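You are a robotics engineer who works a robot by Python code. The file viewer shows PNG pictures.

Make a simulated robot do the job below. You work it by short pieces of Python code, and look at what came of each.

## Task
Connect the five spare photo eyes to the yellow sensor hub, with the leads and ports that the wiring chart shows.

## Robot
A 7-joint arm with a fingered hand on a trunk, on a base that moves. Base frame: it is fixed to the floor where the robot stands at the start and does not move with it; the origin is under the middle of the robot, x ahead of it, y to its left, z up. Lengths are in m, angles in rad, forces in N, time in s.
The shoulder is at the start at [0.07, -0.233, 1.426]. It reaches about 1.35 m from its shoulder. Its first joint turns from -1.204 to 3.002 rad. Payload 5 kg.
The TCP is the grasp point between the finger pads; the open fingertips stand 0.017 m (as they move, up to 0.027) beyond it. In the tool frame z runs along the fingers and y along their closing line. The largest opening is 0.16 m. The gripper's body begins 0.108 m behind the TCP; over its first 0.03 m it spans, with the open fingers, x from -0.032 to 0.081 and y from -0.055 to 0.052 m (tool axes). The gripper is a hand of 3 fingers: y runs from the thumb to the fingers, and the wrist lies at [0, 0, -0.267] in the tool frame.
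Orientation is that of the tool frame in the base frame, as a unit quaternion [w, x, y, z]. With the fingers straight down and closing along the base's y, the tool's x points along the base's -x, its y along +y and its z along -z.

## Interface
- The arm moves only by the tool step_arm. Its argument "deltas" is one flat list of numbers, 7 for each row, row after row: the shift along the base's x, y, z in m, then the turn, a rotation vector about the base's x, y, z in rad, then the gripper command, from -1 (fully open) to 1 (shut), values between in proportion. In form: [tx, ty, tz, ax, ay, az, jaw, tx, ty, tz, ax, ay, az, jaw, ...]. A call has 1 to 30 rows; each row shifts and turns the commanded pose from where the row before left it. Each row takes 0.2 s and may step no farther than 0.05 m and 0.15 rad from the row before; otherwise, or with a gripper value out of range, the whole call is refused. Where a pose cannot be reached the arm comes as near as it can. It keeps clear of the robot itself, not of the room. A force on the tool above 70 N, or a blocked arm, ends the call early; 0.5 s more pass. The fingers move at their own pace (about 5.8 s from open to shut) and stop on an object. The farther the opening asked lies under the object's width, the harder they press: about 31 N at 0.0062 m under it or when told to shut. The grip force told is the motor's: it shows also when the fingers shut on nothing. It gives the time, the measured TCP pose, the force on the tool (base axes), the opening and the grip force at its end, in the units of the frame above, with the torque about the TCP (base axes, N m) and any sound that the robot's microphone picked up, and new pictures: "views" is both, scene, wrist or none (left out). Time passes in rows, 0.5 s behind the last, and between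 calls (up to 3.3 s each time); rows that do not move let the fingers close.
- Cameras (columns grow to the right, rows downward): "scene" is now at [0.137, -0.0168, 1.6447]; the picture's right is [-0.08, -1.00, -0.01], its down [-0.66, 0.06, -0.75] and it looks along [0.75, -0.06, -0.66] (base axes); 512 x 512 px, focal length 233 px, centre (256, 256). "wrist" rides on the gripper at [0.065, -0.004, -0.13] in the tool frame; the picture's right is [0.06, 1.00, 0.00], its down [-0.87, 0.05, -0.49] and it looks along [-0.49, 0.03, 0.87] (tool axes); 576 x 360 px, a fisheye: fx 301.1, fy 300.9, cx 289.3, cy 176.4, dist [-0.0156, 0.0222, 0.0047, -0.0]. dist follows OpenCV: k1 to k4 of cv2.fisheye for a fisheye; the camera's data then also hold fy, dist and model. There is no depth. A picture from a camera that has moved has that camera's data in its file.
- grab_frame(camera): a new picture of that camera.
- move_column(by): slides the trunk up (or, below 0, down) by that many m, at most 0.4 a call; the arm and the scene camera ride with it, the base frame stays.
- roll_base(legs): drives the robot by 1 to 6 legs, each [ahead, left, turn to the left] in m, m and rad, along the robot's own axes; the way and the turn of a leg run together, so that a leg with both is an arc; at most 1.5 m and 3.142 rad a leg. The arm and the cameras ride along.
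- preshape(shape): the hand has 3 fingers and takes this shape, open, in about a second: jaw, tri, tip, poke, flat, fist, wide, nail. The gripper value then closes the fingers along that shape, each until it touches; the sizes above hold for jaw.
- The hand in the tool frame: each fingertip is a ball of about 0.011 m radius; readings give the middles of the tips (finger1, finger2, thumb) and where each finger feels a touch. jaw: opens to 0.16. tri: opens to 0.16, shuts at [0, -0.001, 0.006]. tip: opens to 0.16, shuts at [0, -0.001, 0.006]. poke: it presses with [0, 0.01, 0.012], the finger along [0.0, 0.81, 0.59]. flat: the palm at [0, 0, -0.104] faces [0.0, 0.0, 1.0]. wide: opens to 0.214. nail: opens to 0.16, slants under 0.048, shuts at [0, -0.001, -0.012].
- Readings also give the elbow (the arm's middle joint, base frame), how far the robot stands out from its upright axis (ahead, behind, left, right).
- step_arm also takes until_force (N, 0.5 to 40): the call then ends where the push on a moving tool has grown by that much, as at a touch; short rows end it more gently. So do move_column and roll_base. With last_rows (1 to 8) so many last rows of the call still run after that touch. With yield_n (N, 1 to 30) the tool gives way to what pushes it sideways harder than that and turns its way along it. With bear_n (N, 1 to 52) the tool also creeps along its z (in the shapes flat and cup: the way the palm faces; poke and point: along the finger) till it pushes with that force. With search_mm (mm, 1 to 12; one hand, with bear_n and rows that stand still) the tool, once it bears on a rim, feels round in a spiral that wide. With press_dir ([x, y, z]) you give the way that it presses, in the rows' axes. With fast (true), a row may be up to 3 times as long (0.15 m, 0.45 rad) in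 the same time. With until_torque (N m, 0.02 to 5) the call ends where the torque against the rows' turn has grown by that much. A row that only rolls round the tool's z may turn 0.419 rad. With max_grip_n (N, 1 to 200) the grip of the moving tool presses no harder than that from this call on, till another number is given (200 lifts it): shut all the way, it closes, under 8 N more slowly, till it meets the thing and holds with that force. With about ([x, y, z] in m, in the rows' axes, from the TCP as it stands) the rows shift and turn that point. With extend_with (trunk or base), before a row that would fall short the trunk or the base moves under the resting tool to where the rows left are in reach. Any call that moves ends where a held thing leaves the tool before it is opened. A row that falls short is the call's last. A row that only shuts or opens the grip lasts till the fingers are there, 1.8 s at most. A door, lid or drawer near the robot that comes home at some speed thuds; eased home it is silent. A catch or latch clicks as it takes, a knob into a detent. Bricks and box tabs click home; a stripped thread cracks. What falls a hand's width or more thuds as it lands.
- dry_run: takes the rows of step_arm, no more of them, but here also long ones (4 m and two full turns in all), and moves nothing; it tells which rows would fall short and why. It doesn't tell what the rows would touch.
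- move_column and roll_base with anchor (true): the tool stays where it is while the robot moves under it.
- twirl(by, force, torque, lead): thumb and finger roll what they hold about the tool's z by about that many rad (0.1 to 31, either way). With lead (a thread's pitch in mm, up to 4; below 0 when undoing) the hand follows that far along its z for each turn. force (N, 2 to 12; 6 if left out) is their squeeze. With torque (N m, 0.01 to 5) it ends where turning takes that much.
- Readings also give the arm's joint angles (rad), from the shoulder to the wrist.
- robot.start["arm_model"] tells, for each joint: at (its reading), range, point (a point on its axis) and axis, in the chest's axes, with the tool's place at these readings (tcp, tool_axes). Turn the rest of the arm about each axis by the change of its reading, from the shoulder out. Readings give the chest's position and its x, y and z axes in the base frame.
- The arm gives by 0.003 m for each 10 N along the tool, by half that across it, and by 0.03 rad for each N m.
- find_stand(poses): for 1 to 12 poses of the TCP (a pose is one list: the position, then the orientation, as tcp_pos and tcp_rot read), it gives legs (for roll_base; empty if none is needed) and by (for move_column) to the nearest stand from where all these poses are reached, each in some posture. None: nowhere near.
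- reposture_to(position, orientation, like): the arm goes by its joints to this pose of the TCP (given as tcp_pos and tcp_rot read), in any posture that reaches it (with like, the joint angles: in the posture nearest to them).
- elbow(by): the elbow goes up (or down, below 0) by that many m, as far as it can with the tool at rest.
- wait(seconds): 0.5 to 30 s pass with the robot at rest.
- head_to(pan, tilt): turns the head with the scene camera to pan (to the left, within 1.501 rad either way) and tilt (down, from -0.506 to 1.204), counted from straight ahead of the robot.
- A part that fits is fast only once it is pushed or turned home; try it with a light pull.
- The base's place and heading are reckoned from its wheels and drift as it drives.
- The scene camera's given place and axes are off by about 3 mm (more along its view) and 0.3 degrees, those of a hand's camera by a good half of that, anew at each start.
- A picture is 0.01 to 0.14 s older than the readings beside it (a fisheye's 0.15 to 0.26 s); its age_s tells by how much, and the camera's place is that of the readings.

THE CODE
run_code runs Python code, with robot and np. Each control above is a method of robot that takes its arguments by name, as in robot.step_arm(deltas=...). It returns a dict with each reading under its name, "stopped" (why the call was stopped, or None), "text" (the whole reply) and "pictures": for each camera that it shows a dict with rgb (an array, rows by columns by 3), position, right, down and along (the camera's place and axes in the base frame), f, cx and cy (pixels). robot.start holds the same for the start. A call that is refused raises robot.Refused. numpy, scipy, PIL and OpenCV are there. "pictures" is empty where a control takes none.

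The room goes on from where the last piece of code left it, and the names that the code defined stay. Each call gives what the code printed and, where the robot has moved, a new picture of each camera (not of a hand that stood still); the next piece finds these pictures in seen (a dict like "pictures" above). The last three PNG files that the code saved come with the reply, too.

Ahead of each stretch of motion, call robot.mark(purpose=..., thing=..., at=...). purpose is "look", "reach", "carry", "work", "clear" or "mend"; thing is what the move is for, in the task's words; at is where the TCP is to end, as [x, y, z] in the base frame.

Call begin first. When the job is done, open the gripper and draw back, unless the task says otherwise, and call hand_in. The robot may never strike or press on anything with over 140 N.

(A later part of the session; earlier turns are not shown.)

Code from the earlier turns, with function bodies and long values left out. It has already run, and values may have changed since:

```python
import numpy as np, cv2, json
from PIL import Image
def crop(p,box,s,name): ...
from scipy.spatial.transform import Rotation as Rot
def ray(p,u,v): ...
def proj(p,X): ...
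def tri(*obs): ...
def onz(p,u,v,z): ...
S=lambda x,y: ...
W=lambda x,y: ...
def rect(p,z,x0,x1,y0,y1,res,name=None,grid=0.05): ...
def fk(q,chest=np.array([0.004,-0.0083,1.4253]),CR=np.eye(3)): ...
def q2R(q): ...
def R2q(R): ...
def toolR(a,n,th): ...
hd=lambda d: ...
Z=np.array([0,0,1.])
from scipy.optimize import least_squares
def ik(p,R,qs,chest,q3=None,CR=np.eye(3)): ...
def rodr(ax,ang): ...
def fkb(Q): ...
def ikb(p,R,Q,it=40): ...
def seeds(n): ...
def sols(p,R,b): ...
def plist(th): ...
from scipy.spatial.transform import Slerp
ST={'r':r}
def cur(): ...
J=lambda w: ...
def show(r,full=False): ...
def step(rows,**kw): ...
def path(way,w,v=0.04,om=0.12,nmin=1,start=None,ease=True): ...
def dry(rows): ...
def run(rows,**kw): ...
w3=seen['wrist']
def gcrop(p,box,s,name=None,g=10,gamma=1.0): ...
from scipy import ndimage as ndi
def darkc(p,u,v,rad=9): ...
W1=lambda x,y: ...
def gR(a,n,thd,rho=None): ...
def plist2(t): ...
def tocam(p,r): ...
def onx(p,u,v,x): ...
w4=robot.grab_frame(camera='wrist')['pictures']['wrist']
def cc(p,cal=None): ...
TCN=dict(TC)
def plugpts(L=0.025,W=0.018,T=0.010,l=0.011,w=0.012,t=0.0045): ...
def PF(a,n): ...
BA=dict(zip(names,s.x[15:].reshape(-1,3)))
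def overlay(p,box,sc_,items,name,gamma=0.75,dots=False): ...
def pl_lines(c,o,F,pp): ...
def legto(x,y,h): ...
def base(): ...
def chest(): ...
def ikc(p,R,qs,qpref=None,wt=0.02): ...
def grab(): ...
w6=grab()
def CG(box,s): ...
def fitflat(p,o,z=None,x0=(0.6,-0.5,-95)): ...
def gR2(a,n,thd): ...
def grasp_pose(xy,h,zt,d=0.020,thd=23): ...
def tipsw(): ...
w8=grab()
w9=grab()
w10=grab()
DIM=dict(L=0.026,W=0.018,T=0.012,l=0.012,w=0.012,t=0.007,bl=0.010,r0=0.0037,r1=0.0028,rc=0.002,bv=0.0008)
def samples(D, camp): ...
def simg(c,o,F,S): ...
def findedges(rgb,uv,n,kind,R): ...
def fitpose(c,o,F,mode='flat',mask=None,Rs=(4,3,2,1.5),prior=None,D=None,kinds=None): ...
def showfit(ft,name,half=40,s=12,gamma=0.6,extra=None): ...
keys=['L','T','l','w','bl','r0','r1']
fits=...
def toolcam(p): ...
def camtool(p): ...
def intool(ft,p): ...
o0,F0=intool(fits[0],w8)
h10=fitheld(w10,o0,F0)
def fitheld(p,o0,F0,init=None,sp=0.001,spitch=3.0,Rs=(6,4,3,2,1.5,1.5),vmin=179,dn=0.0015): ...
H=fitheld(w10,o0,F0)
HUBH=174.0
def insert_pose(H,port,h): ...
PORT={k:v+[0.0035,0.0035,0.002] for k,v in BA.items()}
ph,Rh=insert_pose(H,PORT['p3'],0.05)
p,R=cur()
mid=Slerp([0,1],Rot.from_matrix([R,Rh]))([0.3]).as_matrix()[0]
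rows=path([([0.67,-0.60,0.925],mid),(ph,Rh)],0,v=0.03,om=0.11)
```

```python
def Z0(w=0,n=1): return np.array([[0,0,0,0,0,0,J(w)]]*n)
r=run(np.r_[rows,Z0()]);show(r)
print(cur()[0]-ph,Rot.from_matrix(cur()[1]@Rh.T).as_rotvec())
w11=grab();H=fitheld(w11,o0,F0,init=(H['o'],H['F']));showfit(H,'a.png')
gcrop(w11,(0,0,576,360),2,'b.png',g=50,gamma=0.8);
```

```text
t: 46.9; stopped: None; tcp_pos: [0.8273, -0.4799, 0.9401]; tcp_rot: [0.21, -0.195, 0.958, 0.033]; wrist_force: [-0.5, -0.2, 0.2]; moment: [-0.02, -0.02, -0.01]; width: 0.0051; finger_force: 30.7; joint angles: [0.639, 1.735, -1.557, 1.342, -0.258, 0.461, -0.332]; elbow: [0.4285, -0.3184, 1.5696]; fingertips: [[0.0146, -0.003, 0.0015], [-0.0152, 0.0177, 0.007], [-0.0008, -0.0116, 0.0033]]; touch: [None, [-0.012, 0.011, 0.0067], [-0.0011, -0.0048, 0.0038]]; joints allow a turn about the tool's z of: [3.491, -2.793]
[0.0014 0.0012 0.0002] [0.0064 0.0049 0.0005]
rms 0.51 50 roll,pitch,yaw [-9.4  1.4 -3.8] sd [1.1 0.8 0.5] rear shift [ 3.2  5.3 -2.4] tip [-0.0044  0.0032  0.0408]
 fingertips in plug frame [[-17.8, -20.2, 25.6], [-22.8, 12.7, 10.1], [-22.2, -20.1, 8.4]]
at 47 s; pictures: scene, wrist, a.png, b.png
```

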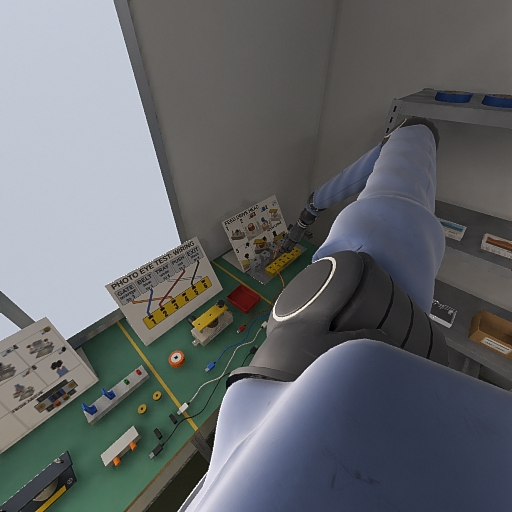

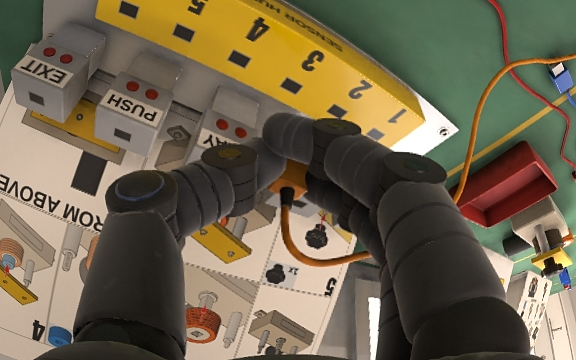

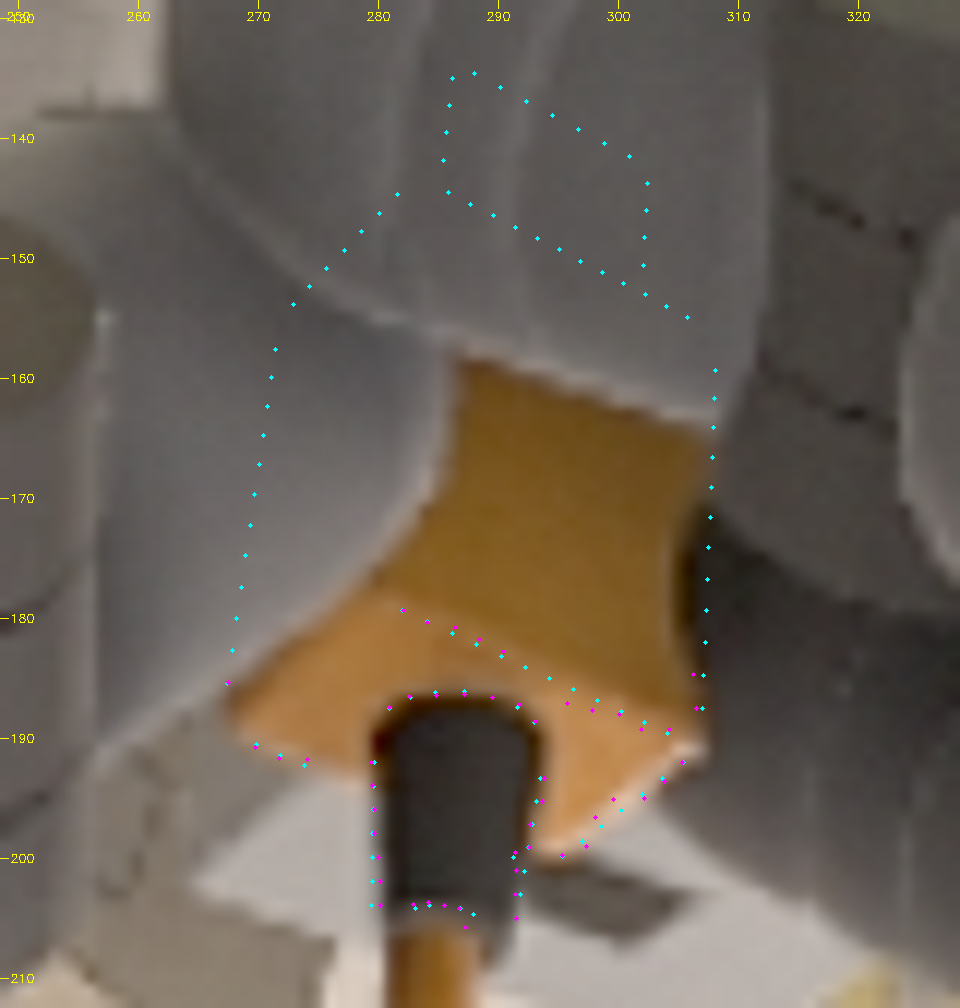

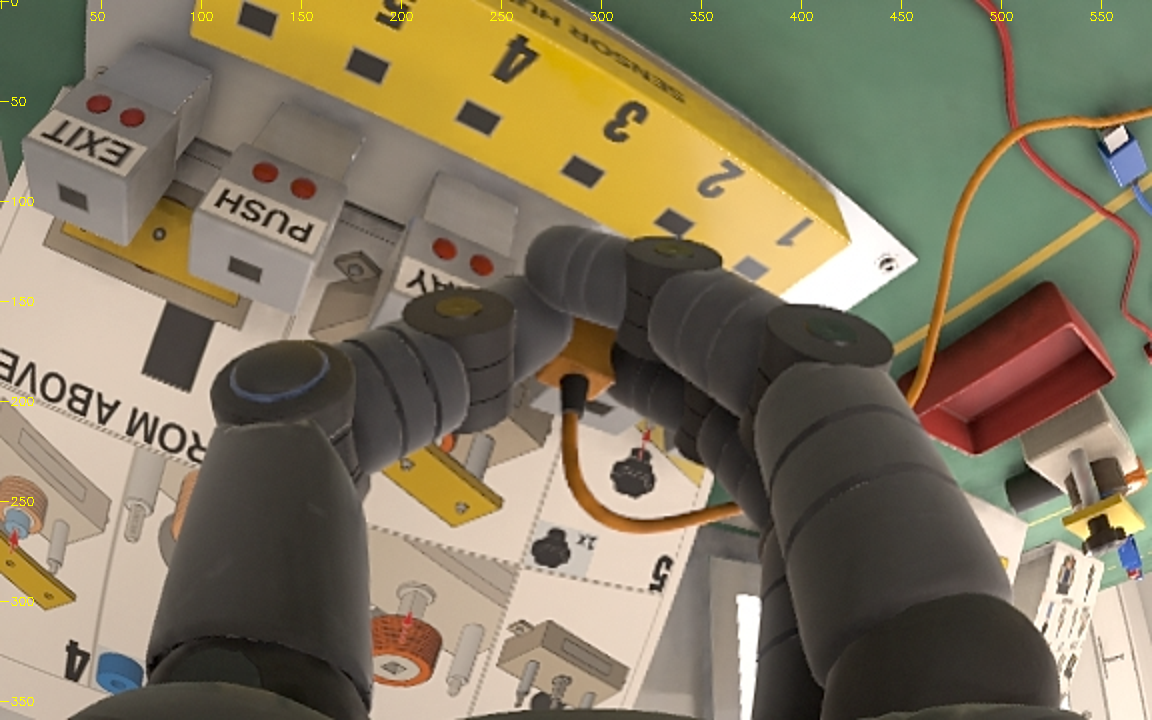

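```python
H=fitheld(w10,o0,F0)
PW,PTK=0.014,0.009
def rectS(w,t):
    S=[];E=np.eye(3)
    for s in(-1,1):
        for u in np.linspace(-.7,.7,6): S.append((np.array([s*t/2,u*w/2,0]),E[1],s*E[0],0,'e'))
        for u in np.linspace(-.55,.55,4): S.append((np.array([u*t/2,s*w/2,0]),E[0],s*E[1],0,'e'))
    return [np.array([s[i] for s in S]) for i in range(5)]
def portpix(p,X,Rs=(5,3,2),ret=False):
    c=cc(p);X=np.array(X,float);F=Rot.from_rotvec([0,0,np.radians(HUBH-180)]).as_matrix();w_,t_=PW,PTK
    rgb=np.repeat(p['rgb'][...,:1],3,2)
    for R in Rs:
        S=rectS(w_,t_);uv,n=simg(c,X,F,S);m,w=findedges(rgb,uv,n,S[4],R)
        f=lambda x:np.r_[w*((simg(c,X+[x[0],x[1],0],F,rectS(x[2],x[3]))[0]-m)*n).sum(1),(x[2]-PW)*300,(x[3]-PTK)*300]
        s=least_squares(f,[0,0,w_,t_],x_scale=0.001,loss='soft_l1',f_scale=0.3);X=X+[s.x[0],s.x[1],0];w_,t_=s.x[2:]
    return proj(c,X),round(w_*1e3,1),round(t_*1e3,1),round(float(np.sqrt(np.mean(s.fun**2))),2)
c=cc(w11);o11={}
for n,uv in dict(p6=(128,9.5),p5=(183,32),p4=(238.5,58.5),p3=(291,85.5),p2=(336,111),p1=(374.5,134),EXIT=(35.5,98.5),PUSH=(122,134)).items():
    z=0.857 if n[0]=='p' else 0.902
    q=portpix(w11,onz(c,*uv,z));o11[n]=q[0];print(n,q,onz(c,*q[0],z))
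def fithub(p,o,sp=0.042,z=None):
    c=cc(p)
    def P(x,n): return np.r_[x[:2],x[2] if z is None else z]+(3.5-int(n[1]))*sp*hd(x[3]-90)
    s=least_squares(lambda x:np.concatenate([proj(c,P(x,n))-uv for n,uv in o.items() if n[0]=='p']),[0.835,-0.495,0.857,174],x_scale=[.001,.001,.001,1])
    return s.x,s.fun.round(1),{f'p{i}':P(s.x,f'p{i}') for i in range(1,7)}
for sp in (0.042,0.0425):
    x,e,P=fithub(w11,o11,sp);print(x,e,P['p3'])
gcrop(w11,(210,30,330,120),10,'a.png');
```

```text
rms 0.41 51 roll,pitch,yaw [-8.7 -0.9 -5.8] sd [1.1 0.7 0.5] rear shift [0.3 4.2 2. ] tip [0.0004 0.0027 0.0357]
 fingertips in plug frame [[-13.3, -17.4, 21.4], [-20.2, 15.0, 5.7], [-18.3, -17.8, 4.4]]
p6 (array([128.1688,   9.2584]), np.float64(13.1), np.float64(9.1), 0.11) [ 0.8257 -0.5993  0.857 ]
p5 (array([183.2265,  32.6263]), np.float64(13.2), np.float64(9.2), 0.12) [ 0.8301 -0.5575  0.857 ]
p4 (array([238.6699,  58.7212]), np.float64(13.2), np.float64(9.3), 0.1) [ 0.8346 -0.5159  0.857 ]
p3 (array([290.8075,  85.6869]), np.float64(13.2), np.float64(9.2), 0.11) [ 0.8392 -0.4743  0.857 ]
p2 (array([336.6945, 111.1648]), np.float64(13.2), np.float64(9.1), 0.18) [ 0.8436 -0.4327  0.857 ]
p1 (array([374.3824, 134.4966]), np.float64(13.6), np.float64(10.9), 0.19) [ 0.8488 -0.3913  0.857 ]
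EXIT (array([36.0369, 98.4048]), np.float64(13.1), np.float64(9.0), 0.11) [ 0.8881 -0.6506  0.902 ]
PUSH (array([121.9751, 134.4491]), np.float64(12.8), np.float64(8.8), 0.12) [ 0.896  -0.5766  0.902 ]
[  0.8374  -0.495    0.8564 173.6997] [ 0.3 -0.1 -0.1  0.  -0.2  0.  -0.2  0.  -0.2  0.2  0.4 -0.1] [ 0.8397 -0.4742  0.8564]
[  0.8388  -0.4947   0.8543 173.6997] [ 0.3 -0.1 -0.1  0.  -0.2  0.  -0.2  0.  -0.2  0.2  0.4 -0.1] [ 0.8411 -0.4736  0.8543]
at 47 s; pictures: a.png
```

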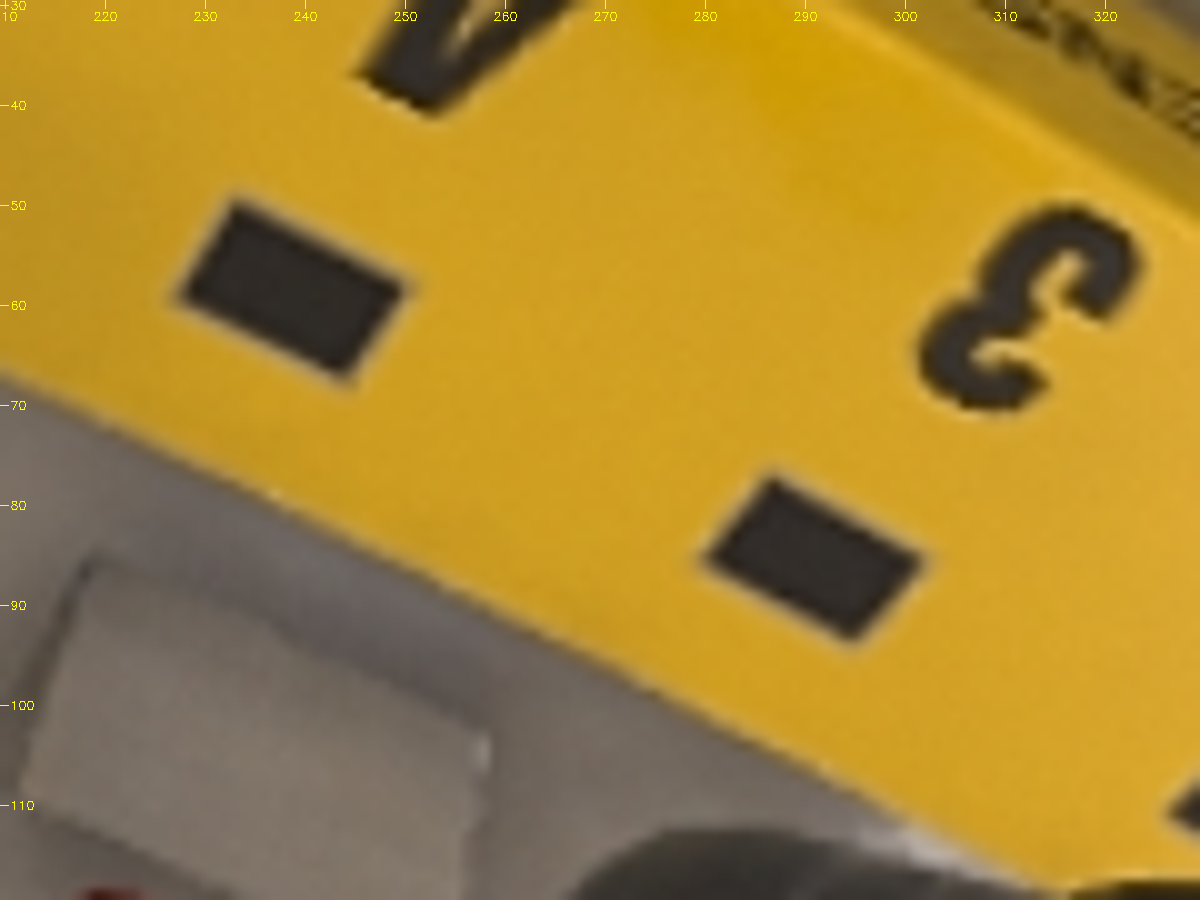

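```python
HUBH=173.7;PW,PTK=0.0132,0.0092;DIM['t']=0.008
x,e,P=fithub(w11,o11);PORT.update(P)
ph,Rh=insert_pose(H,PORT['p3'],0.004)
robot.mark(purpose='carry',thing='orange lead, first plug, to hub port 3',at=ph.tolist())
r=run(np.r_[path([(ph,Rh)],0,v=0.012,start=camtool(w11)),Z0()]);show(r)
w12=grab();print(camtool(w12)[0]-ph,cur()[0]-ph,Rot.from_matrix(camtool(w12)[1]@Rh.T).as_rotvec())
for n in('p2','p3','p4','p5','p6'): print(n,proj(cc(w12),PORT[n]))
```

```text
t: 48.1; stopped: None; tcp_pos: [0.8278, -0.4812, 0.893]; tcp_rot: [0.213, -0.193, 0.957, 0.029]; wrist_force: [-0.5, 0.7, 0.3]; moment: [-0.04, 0.03, -0.02]; width: 0.0051; finger_force: 30.4; joint angles: [0.613, 1.67, -1.606, 1.283, -0.168, 0.449, -0.3]; elbow: [0.4493, -0.321, 1.5427]; fingertips: [[0.0146, -0.003, 0.0015], [-0.0152, 0.0177, 0.007], [-0.0008, -0.0116, 0.0033]]; touch: [None, [-0.0115, 0.0111, 0.0056], [-0.0003, -0.0053, 0.0037]]; joints allow a turn about the tool's z of: [3.316, -2.793]
[ 0.0005 -0.0001 -0.0014] [ 0.0008  0.0002 -0.0001] [-0.0005 -0.0001 -0.0021]
p2 [345.4182 159.9255]
p3 [292.0692 133.2497]
p4 [228.7897 103.1636]
p5 [160.8014  72.6669]
p6 [95.1414 44.9179]
at 48 s; pictures: scene, wrist
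```

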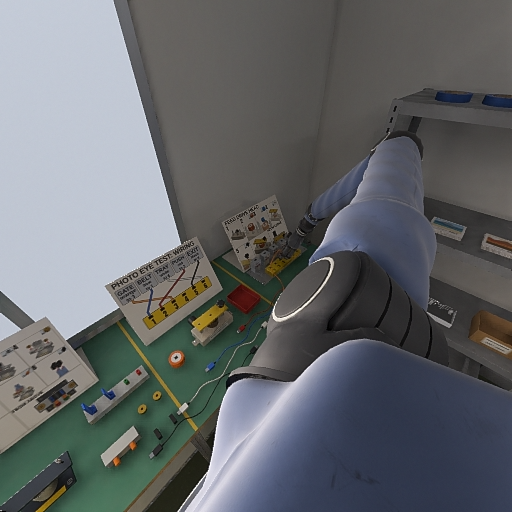

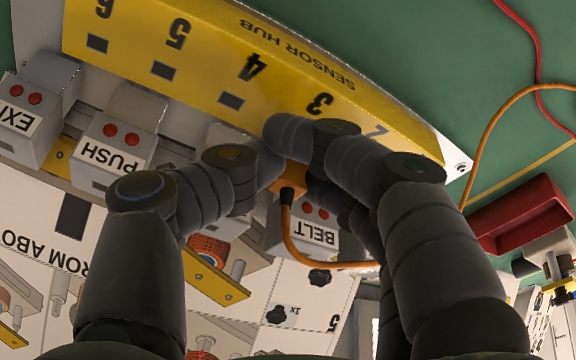

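```python
def tipw(H,p):
    t,R=camtool(p);return t+R@(H['o']+H['F']@[0.012,0,0]),R@H['F']
o12={}
for n in('p4','p5','p6'):
    q=portpix(w12,PORT[n]);o12[n]=q[0];print(n,q,tri((cc(w11),*o11[n]),(cc(w12),*q[0])))
x,e,P=fithub(w12,o12);print(x,e,P['p3'])
print('tip-port',tipw(H,w12)[0]-P['p3'])
gcrop(w12,(255,145,325,220),15,'a.png',gamma=0.6);
```

```text
p4 (array([230.4271, 100.6066]), np.float64(12.9), np.float64(9.0), 0.09) (array([ 0.8409, -0.5151,  0.8474]), [0.0002, 0.0002])
p5 (array([162.6605,  70.4436]), np.float64(12.9), np.float64(9.1), 0.12) (array([ 0.836 , -0.5591,  0.8476]), [0.0001, 0.0001])
p6 (array([96.7748, 43.0219]), np.float64(13.0), np.float64(9.0), 0.14) (array([ 0.8309, -0.603 ,  0.8482]), [0.0, 0.0])
[  0.8362  -0.4946   0.8551 174.0476] [ 0.1  0.  -0.2 -0.   0.1  0. ] [ 0.8384 -0.4737  0.8551]
tip-port [ 0.0019 -0.0006  0.0039]
at 48 s; pictures: a.png
```

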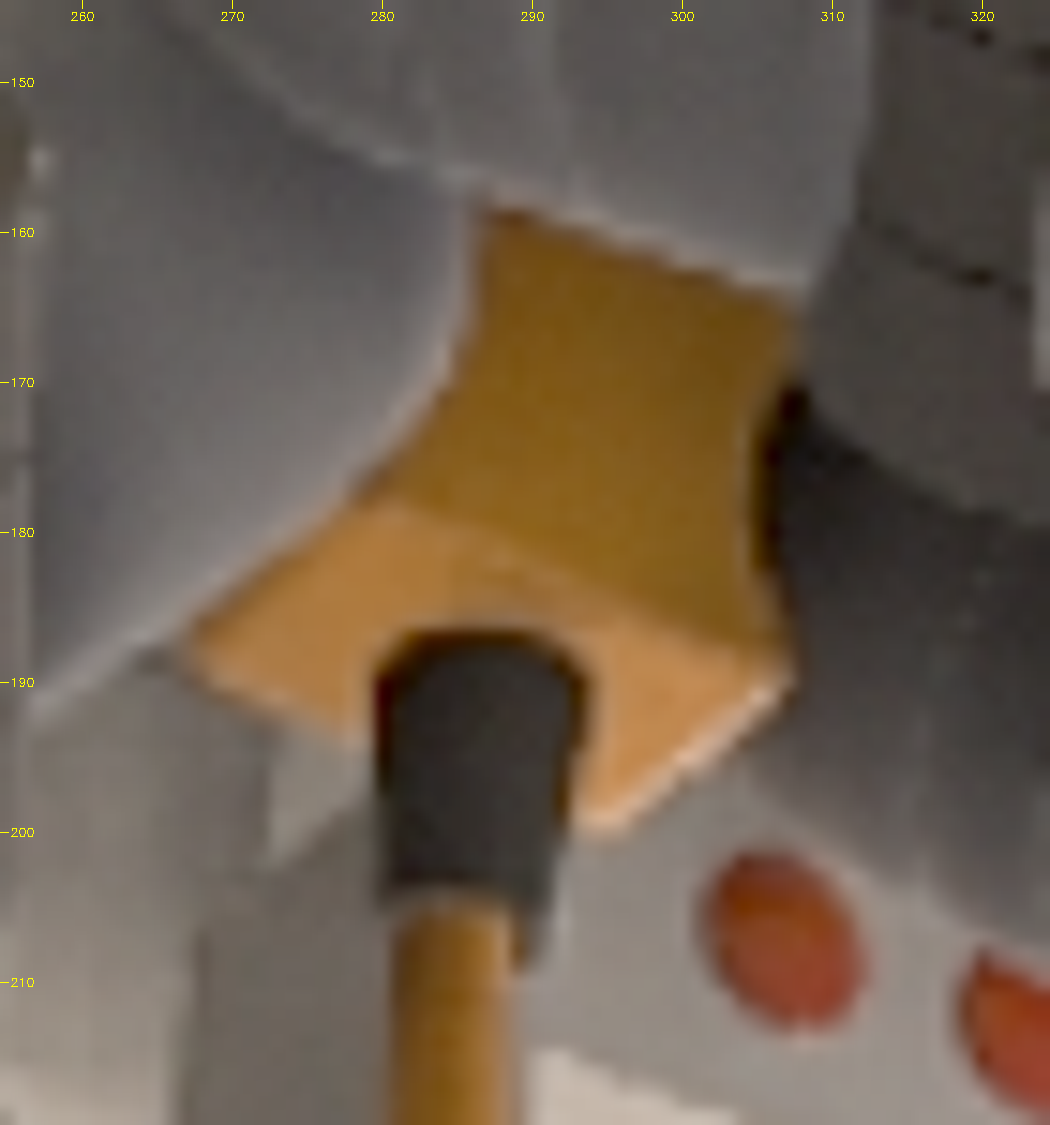

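```python
PORT.update(P)
robot.mark(purpose='work',thing='orange lead, plug into hub port 3',at=(cur()[0]+[-0.0019,0.0006,-0.016]).tolist())
rows=[[-0.0019,0.0006,-0.001,0,0,0.004,1]]+[[0,0,-0.001,0,0,0,1]]*16
r=step(rows,until_force=4);show(r)
def hubcheck(target,vis,p=None):
    p=p or grab();o={}
    for n in vis:
        q=portpix(p,PORT[n]);o[n]=q[0]
        if q[3]>0.25 or abs(q[1]-13.1)>0.6 or abs(q[2]-9.1)>0.6: print('doubt',n,q)
    x,e,P=fithub(p,o);t,F=tipw(H,p)
    print('hub',x,abs(e).max(),'tip-port mm',(1e3*(t-P[target])).round(1),'rot',np.degrees(Rot.from_matrix(F@PF(-Z,hd(x[3])).T).as_rotvec()).round(1))
    return p,t-P[target],P
w13,d,P=hubcheck('p3',('p4','p5','p6'))
gcrop(w13,(255,145,325,220),15,'a.png',gamma=0.6);
```

```text
t: 51.4; stopped: stopped in row 14: the force on the tool changed by as much as was asked; the commanded pose now lies on the row's line, as far along as the tool got; tcp_pos: [0.8244, -0.4832, 0.8815]; tcp_rot: [0.212, -0.192, 0.958, 0.028]; wrist_force: [0.4, 0.2, 1.5]; moment: [0.04, -0.07, -0.06]; width: 0.0048; finger_force: 31.0; joint angles: [0.602, 1.655, -1.618, 1.269, -0.141, 0.449, -0.288]; elbow: [0.451, -0.3169, 1.534]; fingertips: [[0.0146, -0.003, 0.0015], [-0.0144, 0.0168, 0.0074], [-0.0009, -0.0131, 0.0035]]; touch: [None, [-0.0128, 0.0112, 0.0062], [-0.0023, -0.0062, 0.0033]]; joints allow a turn about the tool's z of: [3.316, -2.618]; stopped in row 14: the force on the tool changed by as much as was asked; the commanded pose now lies on the row's line, as far along as the tool got
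hub [  0.8362  -0.4957   0.8563 173.8474] 0.1 tip-port mm [-1.  -1.4 -7.8] rot [ 0.1  0.  -0.5]
at 51 s; pictures: scene, wrist, a.png
```

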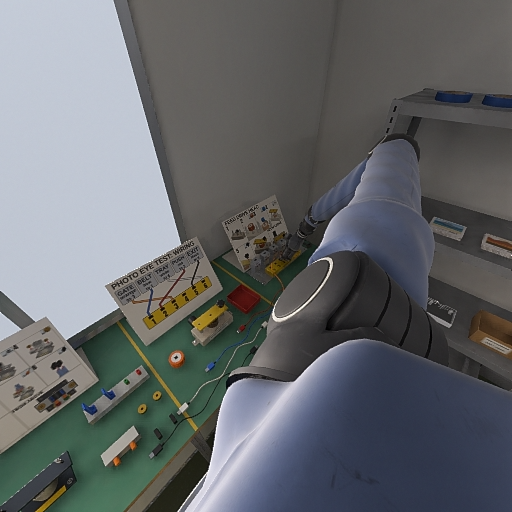

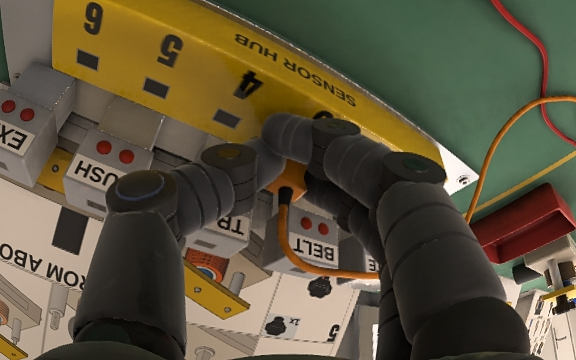

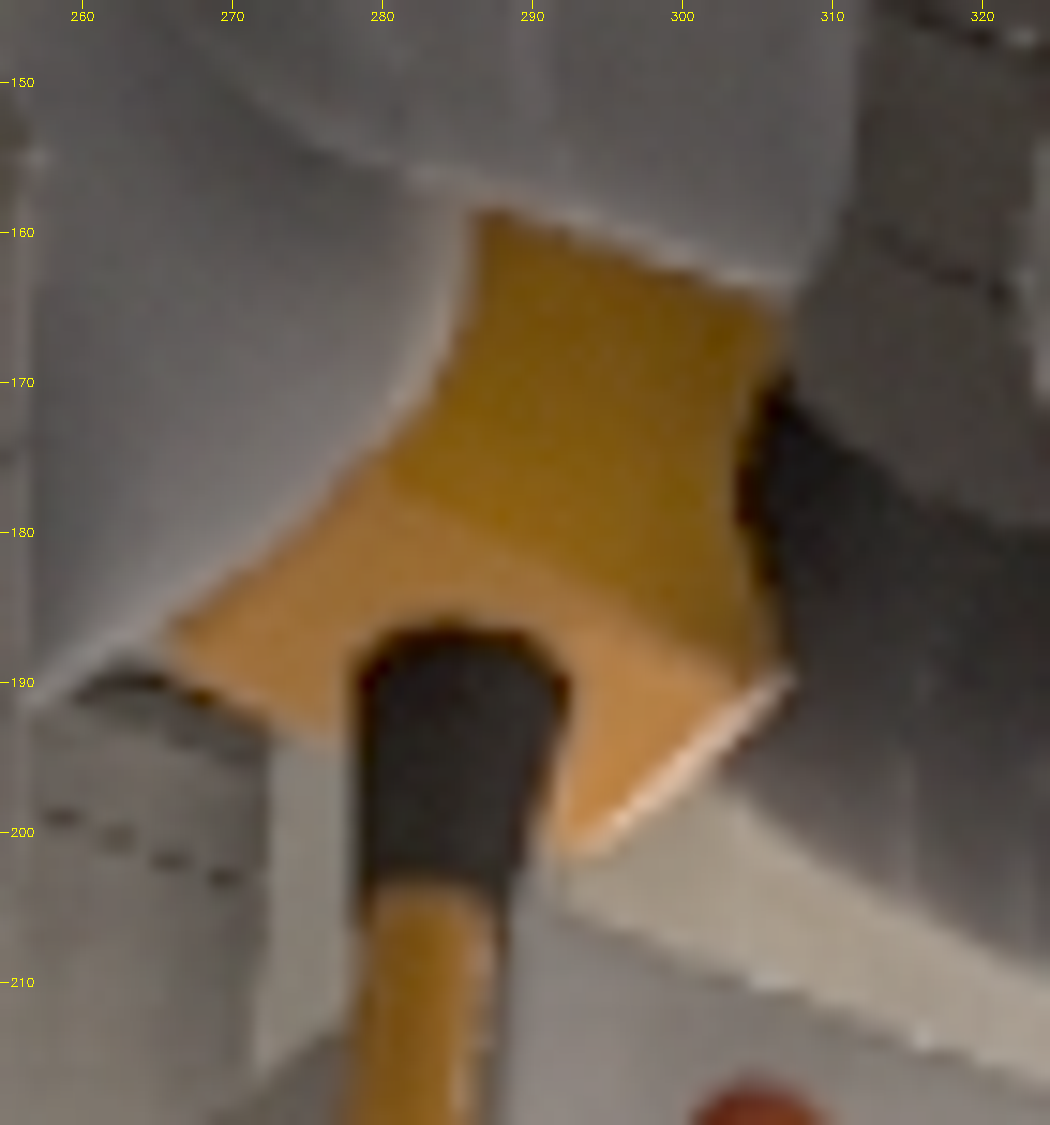

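```python
rows=[[0.0003,0.0004,-0.001,0,0,0,1]]*2+[[0,0,-0.001,0,0,0,1]]*9
r=step(rows,until_force=22);show(r)
w14,d,P=hubcheck('p3',('p4','p5','p6'))
gcrop(w14,(255,145,325,220),15,'a.png',gamma=0.6);
```

```text
t: 53.9; stopped: None; tcp_pos: [0.8251, -0.4832, 0.8782]; tcp_rot: [0.214, -0.193, 0.957, 0.028]; wrist_force: [-0.7, 0.1, 20.9]; moment: [0.16, -0.19, -0.04]; width: 0.0056; finger_force: 30.8; joint angles: [0.595, 1.642, -1.621, 1.251, -0.129, 0.459, -0.29]; elbow: [0.4554, -0.3183, 1.532]; fingertips: [[0.0146, -0.003, 0.0015], [-0.0149, 0.0182, 0.0065], [-0.0002, -0.0123, 0.0026]]; touch: [None, [-0.0122, 0.0123, 0.0065], [-0.0004, -0.0047, 0.0032]]; joints allow a turn about the tool's z of: [3.316, -2.618]
hub [  0.8356  -0.4951   0.8556 173.8987] 0.1 tip-port mm [-0.7 -1.8 -9.9] rot [ 0.  -0.4 -0.2]
at 54 s; pictures: scene, wrist, a.png
```

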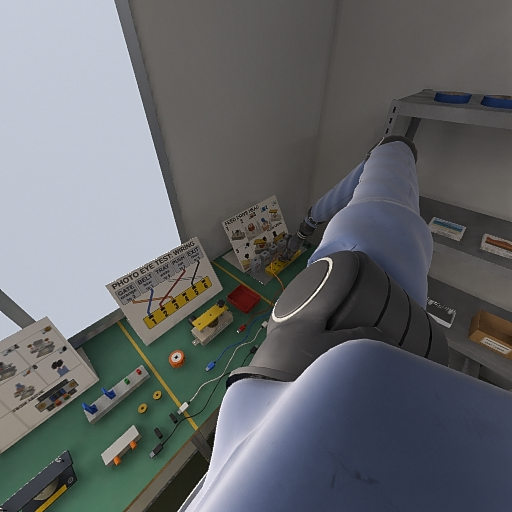

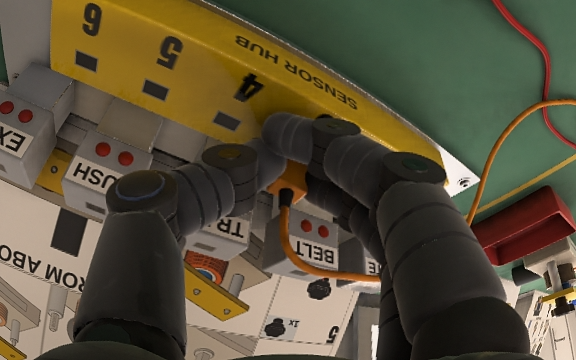

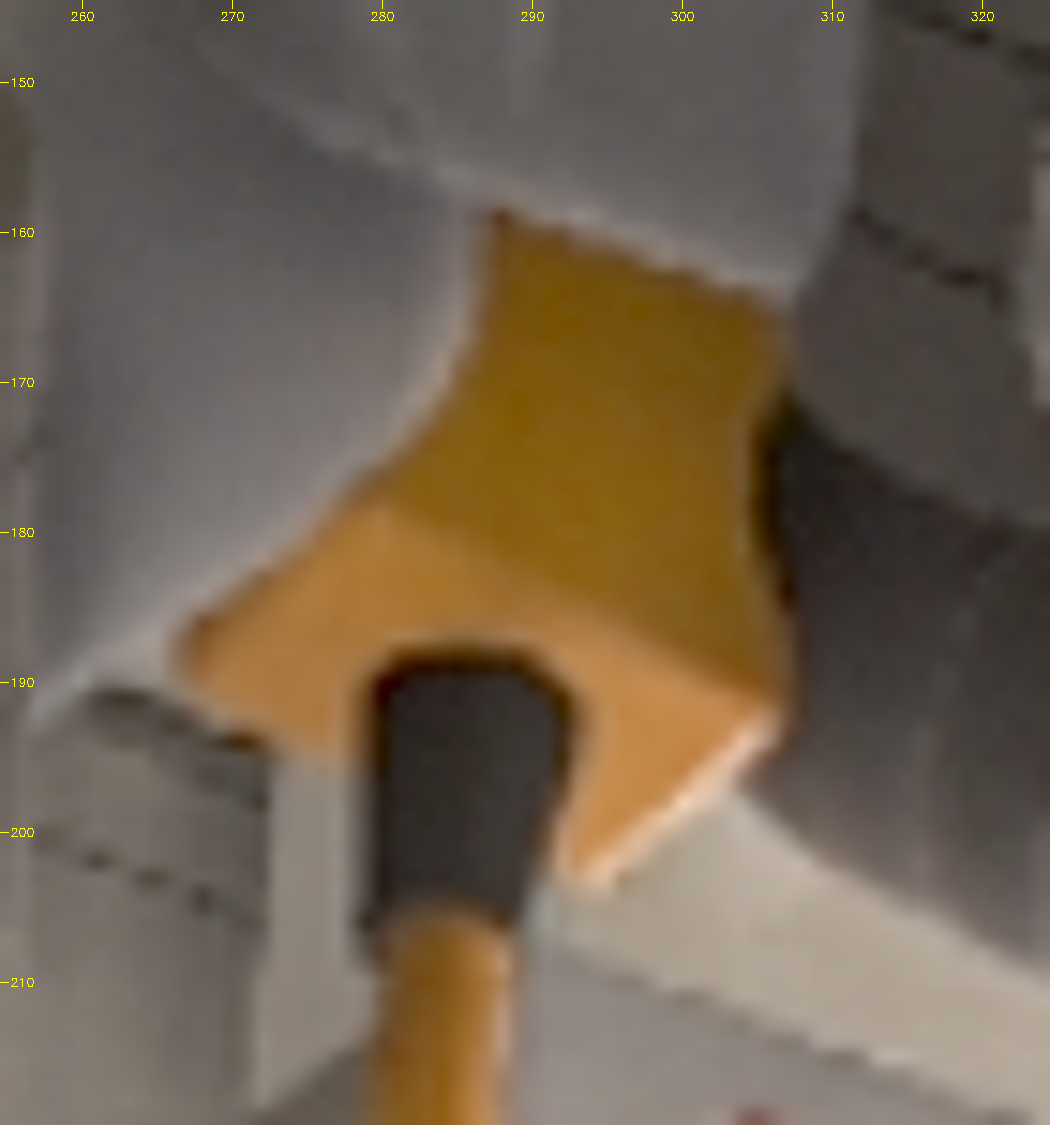

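```python
def fitseated(p,port,g0=0.002,mask=None,kinds=('sil','boot','arc','carc'),Rs=(4,3,2,1.5),sxy=0.0001,stilt=3):
    F0=PF(-Z,hd(HUBH));port=np.array(port)
    def prior(a,B):
        rv=np.degrees(Rot.from_matrix(F0.T@B).as_rotvec())
        return np.r_[np.tile(0.3*(a-port)[:2]/sxy/5,25),0.3*rv/stilt]
    ft=fitpose(cc(p),port+[0,0,g0],F0,'free',mask=mask,Rs=Rs,prior=prior,kinds=kinds)
    print('shoulder-port mm',(1e3*(ft['o']-port)).round(1),'roll,pitch,yaw',np.degrees(Rot.from_matrix(F0.T@ft['F']).as_rotvec()).round(1),'rms',ft['rms'],ft['N'])
    return ft
hm=lambda uv:(uv[:,1]-0.35*(uv[:,0]-280)>175)&((uv[:,0]>275)|(uv[:,1]>183))
for p in (w13,w14):
    _,d,P=hubcheck('p3',('p4','p5','p6'),p)
    ft=fitseated(p,P['p3'],0.003,hm);ft=fitseated(p,P['p3'],0.003,hm,stilt=0.05)
showfit(ft,'a.png');
```

```text
hub [  0.8362  -0.4957   0.8563 173.8474] 0.1 tip-port mm [-1.  -1.4 -7.8] rot [ 0.1  0.  -0.5]
shoulder-port mm [ 0.1 -0.   5.5] roll,pitch,yaw [1.5 2.9 6.4] rms 0.47 40
shoulder-port mm [ 0.2 -0.6  4. ] roll,pitch,yaw [ 0.  -0.   3.2] rms 0.59 39
hub [  0.8356  -0.4951   0.8556 173.8987] 0.1 tip-port mm [-0.7 -1.8 -9.9] rot [ 0.  -0.4 -0.2]
shoulder-port mm [ 0.1 -0.1  4.4] roll,pitch,yaw [3.  3.5 6.4] rms 0.46 39
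shoulder-port mm [ 0.2 -0.6  2.6] roll,pitch,yaw [ 0. -0.  3.] rms 0.5 40
at 54 s; pictures: a.png
```

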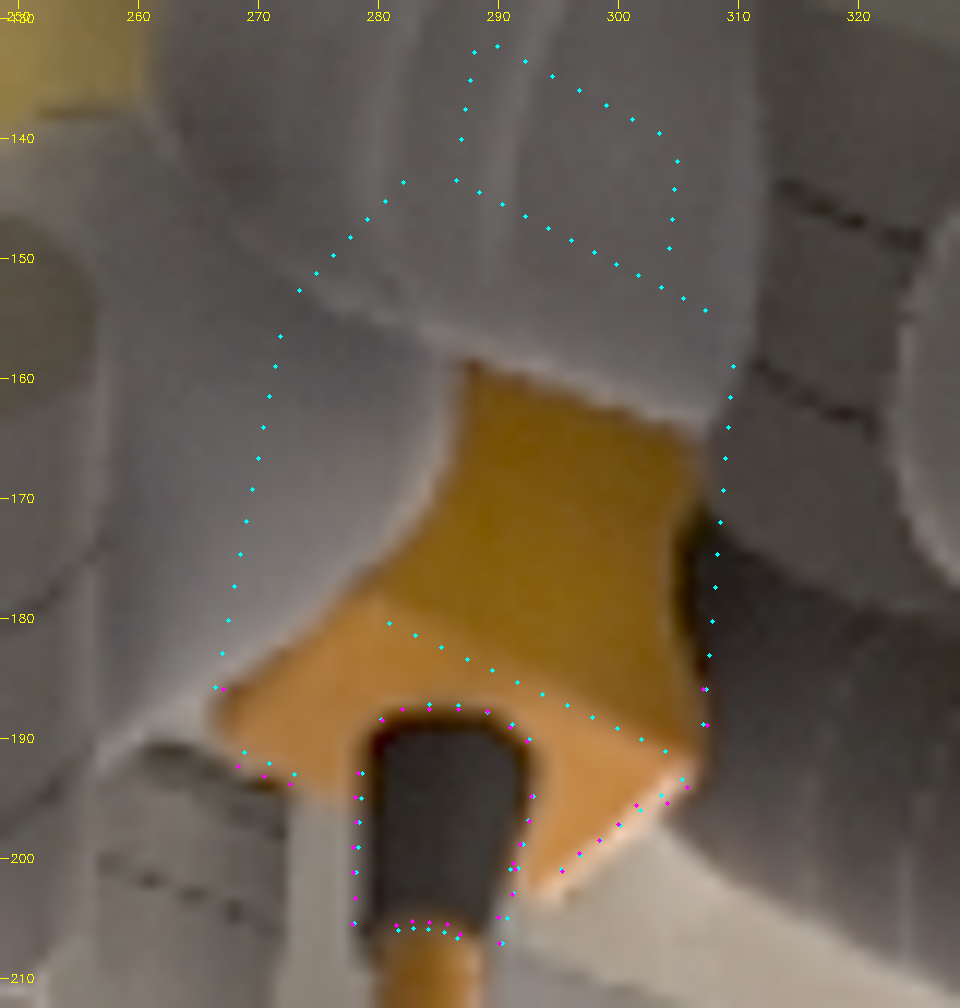

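```python
rows=[[0.0003,0.0008,0,0,0,0,1]]*3+[[0,0,-0.001,0,0,0,1]]*3+[[0,0,0,0,0,0,1]]*2
r=step(rows);show(r)
w15,d,P=hubcheck('p3',('p4','p5','p6'))
ft=fitseated(w15,P['p3'],0.002,hm);ft=fitseated(w15,P['p3'],0.002,hm,stilt=0.05)
showfit(ft,'a.png');
```

```text
t: 55.5; stopped: None; tcp_pos: [0.8251, -0.4814, 0.8777]; tcp_rot: [0.211, -0.194, 0.958, 0.025]; wrist_force: [-0.7, -1.5, 20.8]; moment: [-0.01, 0.02, -0.1]; width: 0.0056; finger_force: 30.8; joint angles: [0.597, 1.642, -1.616, 1.255, -0.141, 0.447, -0.293]; elbow: [0.4535, -0.3165, 1.5291]; mean force: [-0.52, -1.69, 20.84]; fingertips: [[0.0155, -0.0028, 0.0011], [-0.0148, 0.0186, 0.0073], [-0.0002, -0.0123, 0.0026]]; touch: [None, [-0.0122, 0.0115, 0.0061], [-0.001, -0.0051, 0.0025]]; joints allow a turn about the tool's z of: [3.316, -2.618]
hub [  0.837   -0.4939   0.8553 173.9485] 0.1 tip-port mm [  0.2  -0.8 -12.3] rot [-0.3 -0.  -0.3]
shoulder-port mm [ 0.1 -0.   0.9] roll,pitch,yaw [-2.   0.1  0.8] rms 0.45 40
shoulder-port mm [ 0.2 -0.2  0.7] roll,pitch,yaw [-0. -0.  0.] rms 0.47 41
at 56 s; pictures: scene, wrist, a.png
```

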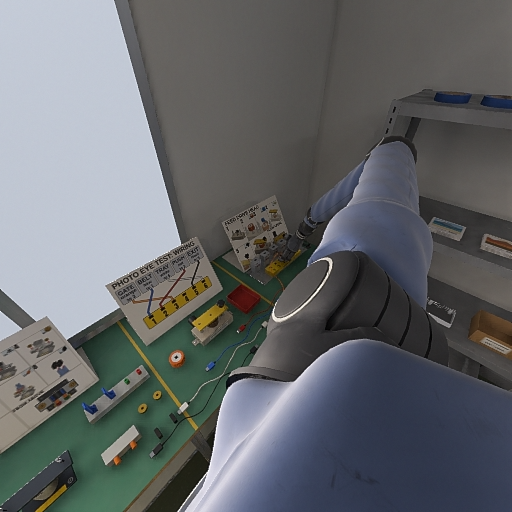

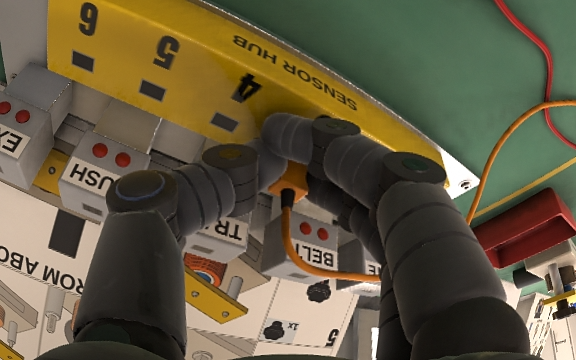

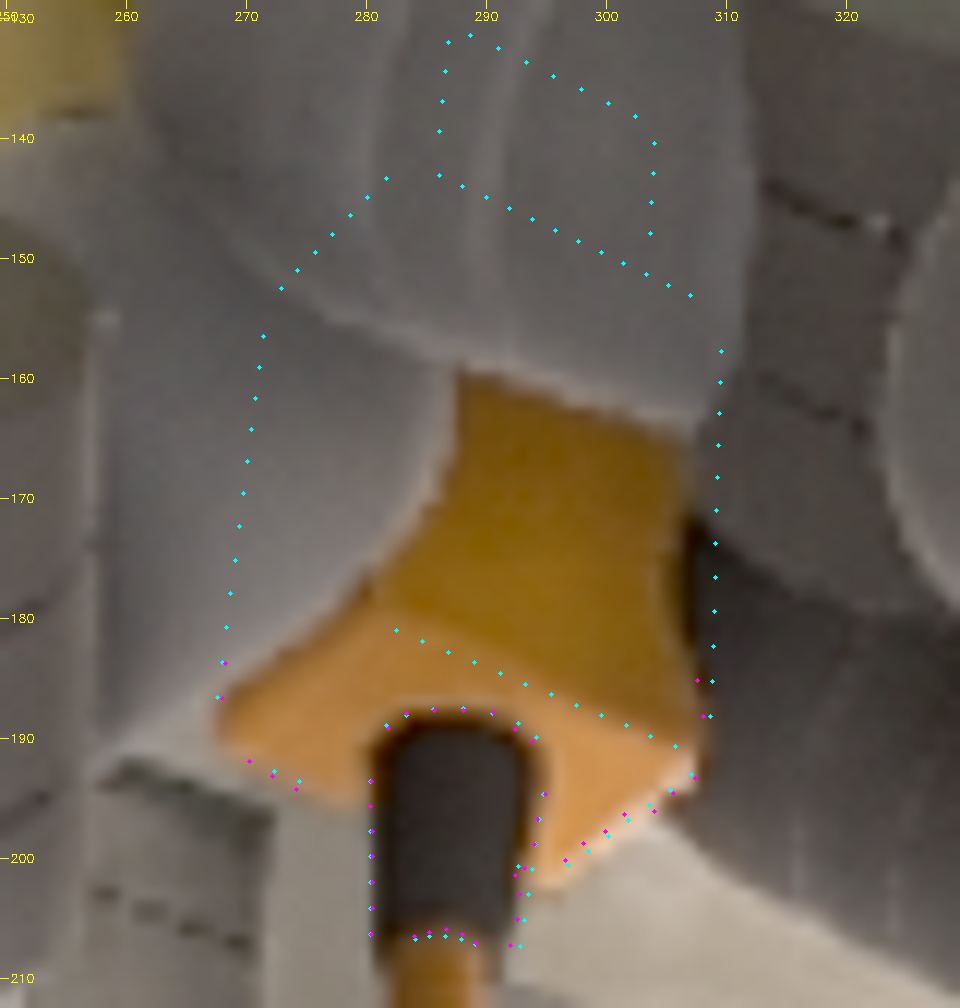

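```python
rows=[[0,0,-0.001,0,0,0,1]]*4+[[0,0,0,0,0,0,1]]*2
r=step(rows);show(r)
w16,d,P=hubcheck('p3',('p4','p5','p6'))
ft=fitseated(w16,P['p3'],0.001,hm);ft=fitseated(w16,P['p3'],0.001,hm,stilt=0.05)
```

```text
t: 56.8; stopped: None; tcp_pos: [0.8262, -0.4807, 0.8761]; tcp_rot: [0.211, -0.194, 0.958, 0.024]; wrist_force: [1.5, 2.0, 31.2]; moment: [-0.14, 0.07, -0.12]; width: 0.0059; finger_force: 31.1; joint angles: [0.593, 1.637, -1.616, 1.251, -0.136, 0.447, -0.291]; elbow: [0.4586, -0.3176, 1.5278]; mean force: [1.31, 2.16, 30.58]; fingertips: [[0.0152, -0.004, 0.0], [-0.0148, 0.0186, 0.0073], [-0.0002, -0.0123, 0.0026]]; touch: [[0.0163, -0.0083, 0.0079], [-0.0122, 0.0122, 0.0064], [-0.0015, -0.0044, 0.0025]]; joints allow a turn about the tool's z of: [3.316, -2.618]
hub [  0.8356  -0.4952   0.8557 174.0322] 0.2 tip-port mm [  0.4  -0.3 -13.3] rot [-0.5 -0.1 -0.3]
shoulder-port mm [ 0.  -0.  -0.7] roll,pitch,yaw [ 2.6 -1.3 -1.6] rms 0.46 39
shoulder-port mm [-0.   0.2 -0.1] roll,pitch,yaw [-0.  0. -0.] rms 0.49 40
at 57 s; pictures: scene, wrist
```

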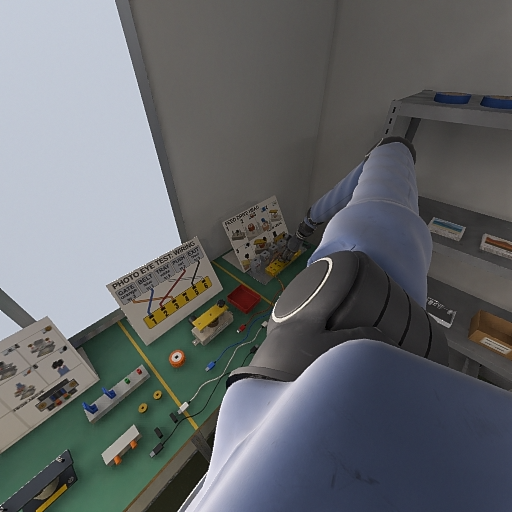

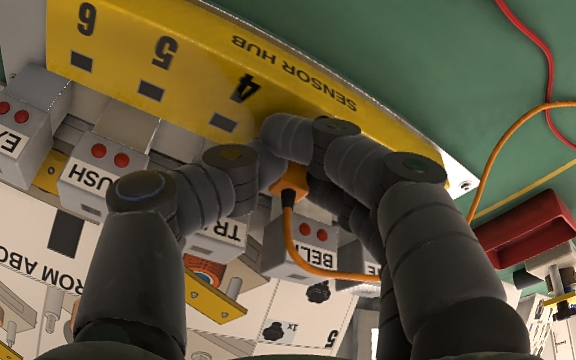

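```python
robot.mark(purpose='work',thing='orange lead, light pull at hub port 3',at=(cur()[0]+[0,0,0.003]).tolist())
r=step([[0,0,0.003,0,0,0,1]]*3+[[0,0,0.002,0,0,0,1]]);print(r['wrist_force'],r['tcp_pos'])
for i in range(6):
    r=step([[0,0,0.0012,0,0,0,1]]);print(r['wrist_force'],r['tcp_pos'],r.get('sound'))
    if r['wrist_force'][2]<-3.0: break
show(r)
w17,d,P=hubcheck('p3',('p4','p5','p6'))
ft=fitseated(w17,P['p3'],0.001,hm);ft=fitseated(w17,P['p3'],0.001,hm,stilt=0.05)
```

```text
[0.4, -2.2, 8.6] [0.8262, -0.482, 0.8773]
[2.3, -2.7, 2.5] [0.8262, -0.4817, 0.8776] None
[0.9, -4.6, 1.2] [0.8269, -0.4798, 0.8776] None
[2.6, -3.3, -4.3] [0.8267, -0.4797, 0.8778] None
t: 59.1; stopped: None; tcp_pos: [0.8267, -0.4797, 0.8778]; tcp_rot: [0.208, -0.195, 0.958, 0.025]; wrist_force: [2.6, -3.3, -4.3]; moment: [-0.11, 0.01, -0.08]; width: 0.0045; finger_force: 31.1; joint angles: [0.593, 1.651, -1.606, 1.272, -0.154, 0.436, -0.298]; elbow: [0.4511, -0.3182, 1.5324]; fingertips: [[0.0155, -0.0021, 0.002], [-0.0155, 0.0184, 0.0079], [-0.0002, -0.0123, 0.0026]]; touch: [None, [-0.0118, 0.0116, 0.0063], [-0.0005, -0.0051, 0.0036]]; joints allow a turn about the tool's z of: [3.316, -2.618]
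hub [  0.8362  -0.4946   0.8562 174.0927] 0.1 tip-port mm [  0.4   0.3 -12.2] rot [-0.5  0.2 -0.3]
shoulder-port mm [ 0. -0.  0.] roll,pitch,yaw [-1.  -0.4 -2.6] rms 0.38 39
shoulder-port mm [-0.1  0.5  0.4] roll,pitch,yaw [ 0.   0.  -0.7] rms 0.46 39
at 59 s; pictures: scene, wrist
```

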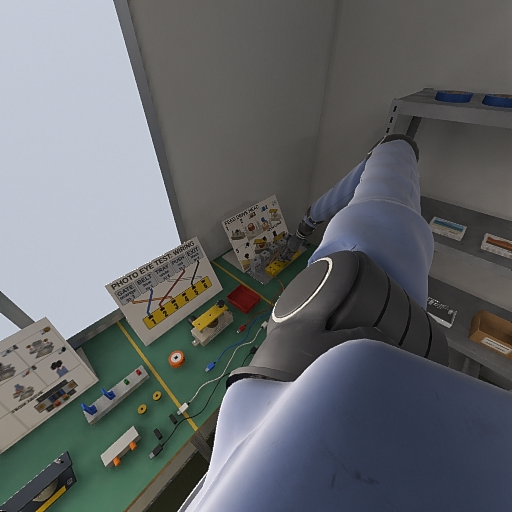

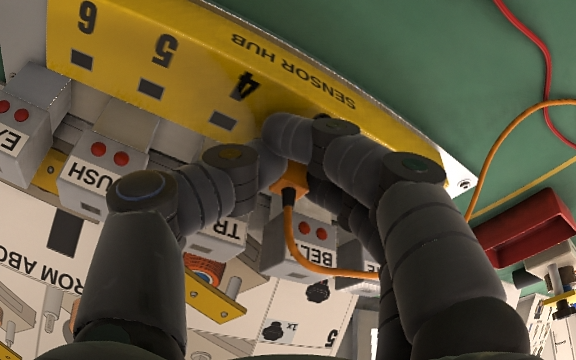

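```python
robot.mark(purpose='clear',thing='orange lead, plug in hub port 3',at=(cur()[0]+[-0.04,0.004,0.03]).tolist())
WO=0.026
r=step([[0,0,-0.0012,0,0,0,1],[0,0,0,0,0,0,J(WO)]]);show(r)
w18=grab()
if r['fingertips'][0][1]>0.015:
    r=run(path([(cur()[0]+[-0.04,0.004,0.03],cur()[1])],WO,v=0.015));show(r)
gcrop(w18,(235,110,345,220),10,'a.png',gamma=0.6);
```

```text
t: 60.8; stopped: None; tcp_pos: [0.8259, -0.481, 0.8815]; tcp_rot: [0.209, -0.196, 0.957, 0.028]; wrist_force: [1.5, -3.4, 8.9]; moment: [0.09, 0.16, 0.03]; width: 0.0294; finger_force: 0.0; joint angles: [0.595, 1.653, -1.604, 1.269, -0.159, 0.449, -0.302]; elbow: [0.4536, -0.3179, 1.5357]; fingertips: [[0.0154, 0.0248, 0.005], [-0.0149, 0.0242, 0.0066], [-0.0001, -0.025, 0.0045]]; touch: [[0.0206, 0.0237, 0.0173], None, None]; joints allow a turn about the tool's z of: [3.316, -2.618]
t: 62.2; stopped: None; tcp_pos: [0.7869, -0.475, 0.9082]; tcp_rot: [0.21, -0.196, 0.957, 0.028]; wrist_force: [0.1, 0.2, -0.2]; moment: [-0.01, 0.0, -0.01]; width: 0.0272; finger_force: 0.0; joint angles: [0.572, 1.738, -1.627, 1.375, -0.106, 0.426, -0.286]; elbow: [0.424, -0.3197, 1.5755]; fingertips: [[0.0149, 0.0239, 0.0068], [-0.0149, 0.0242, 0.0066], [-0.0001, -0.025, 0.0045]]; joints allow a turn about the tool's z of: [3.491, -2.793]
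at 62 s; pictures: scene, wrist, a.png
```

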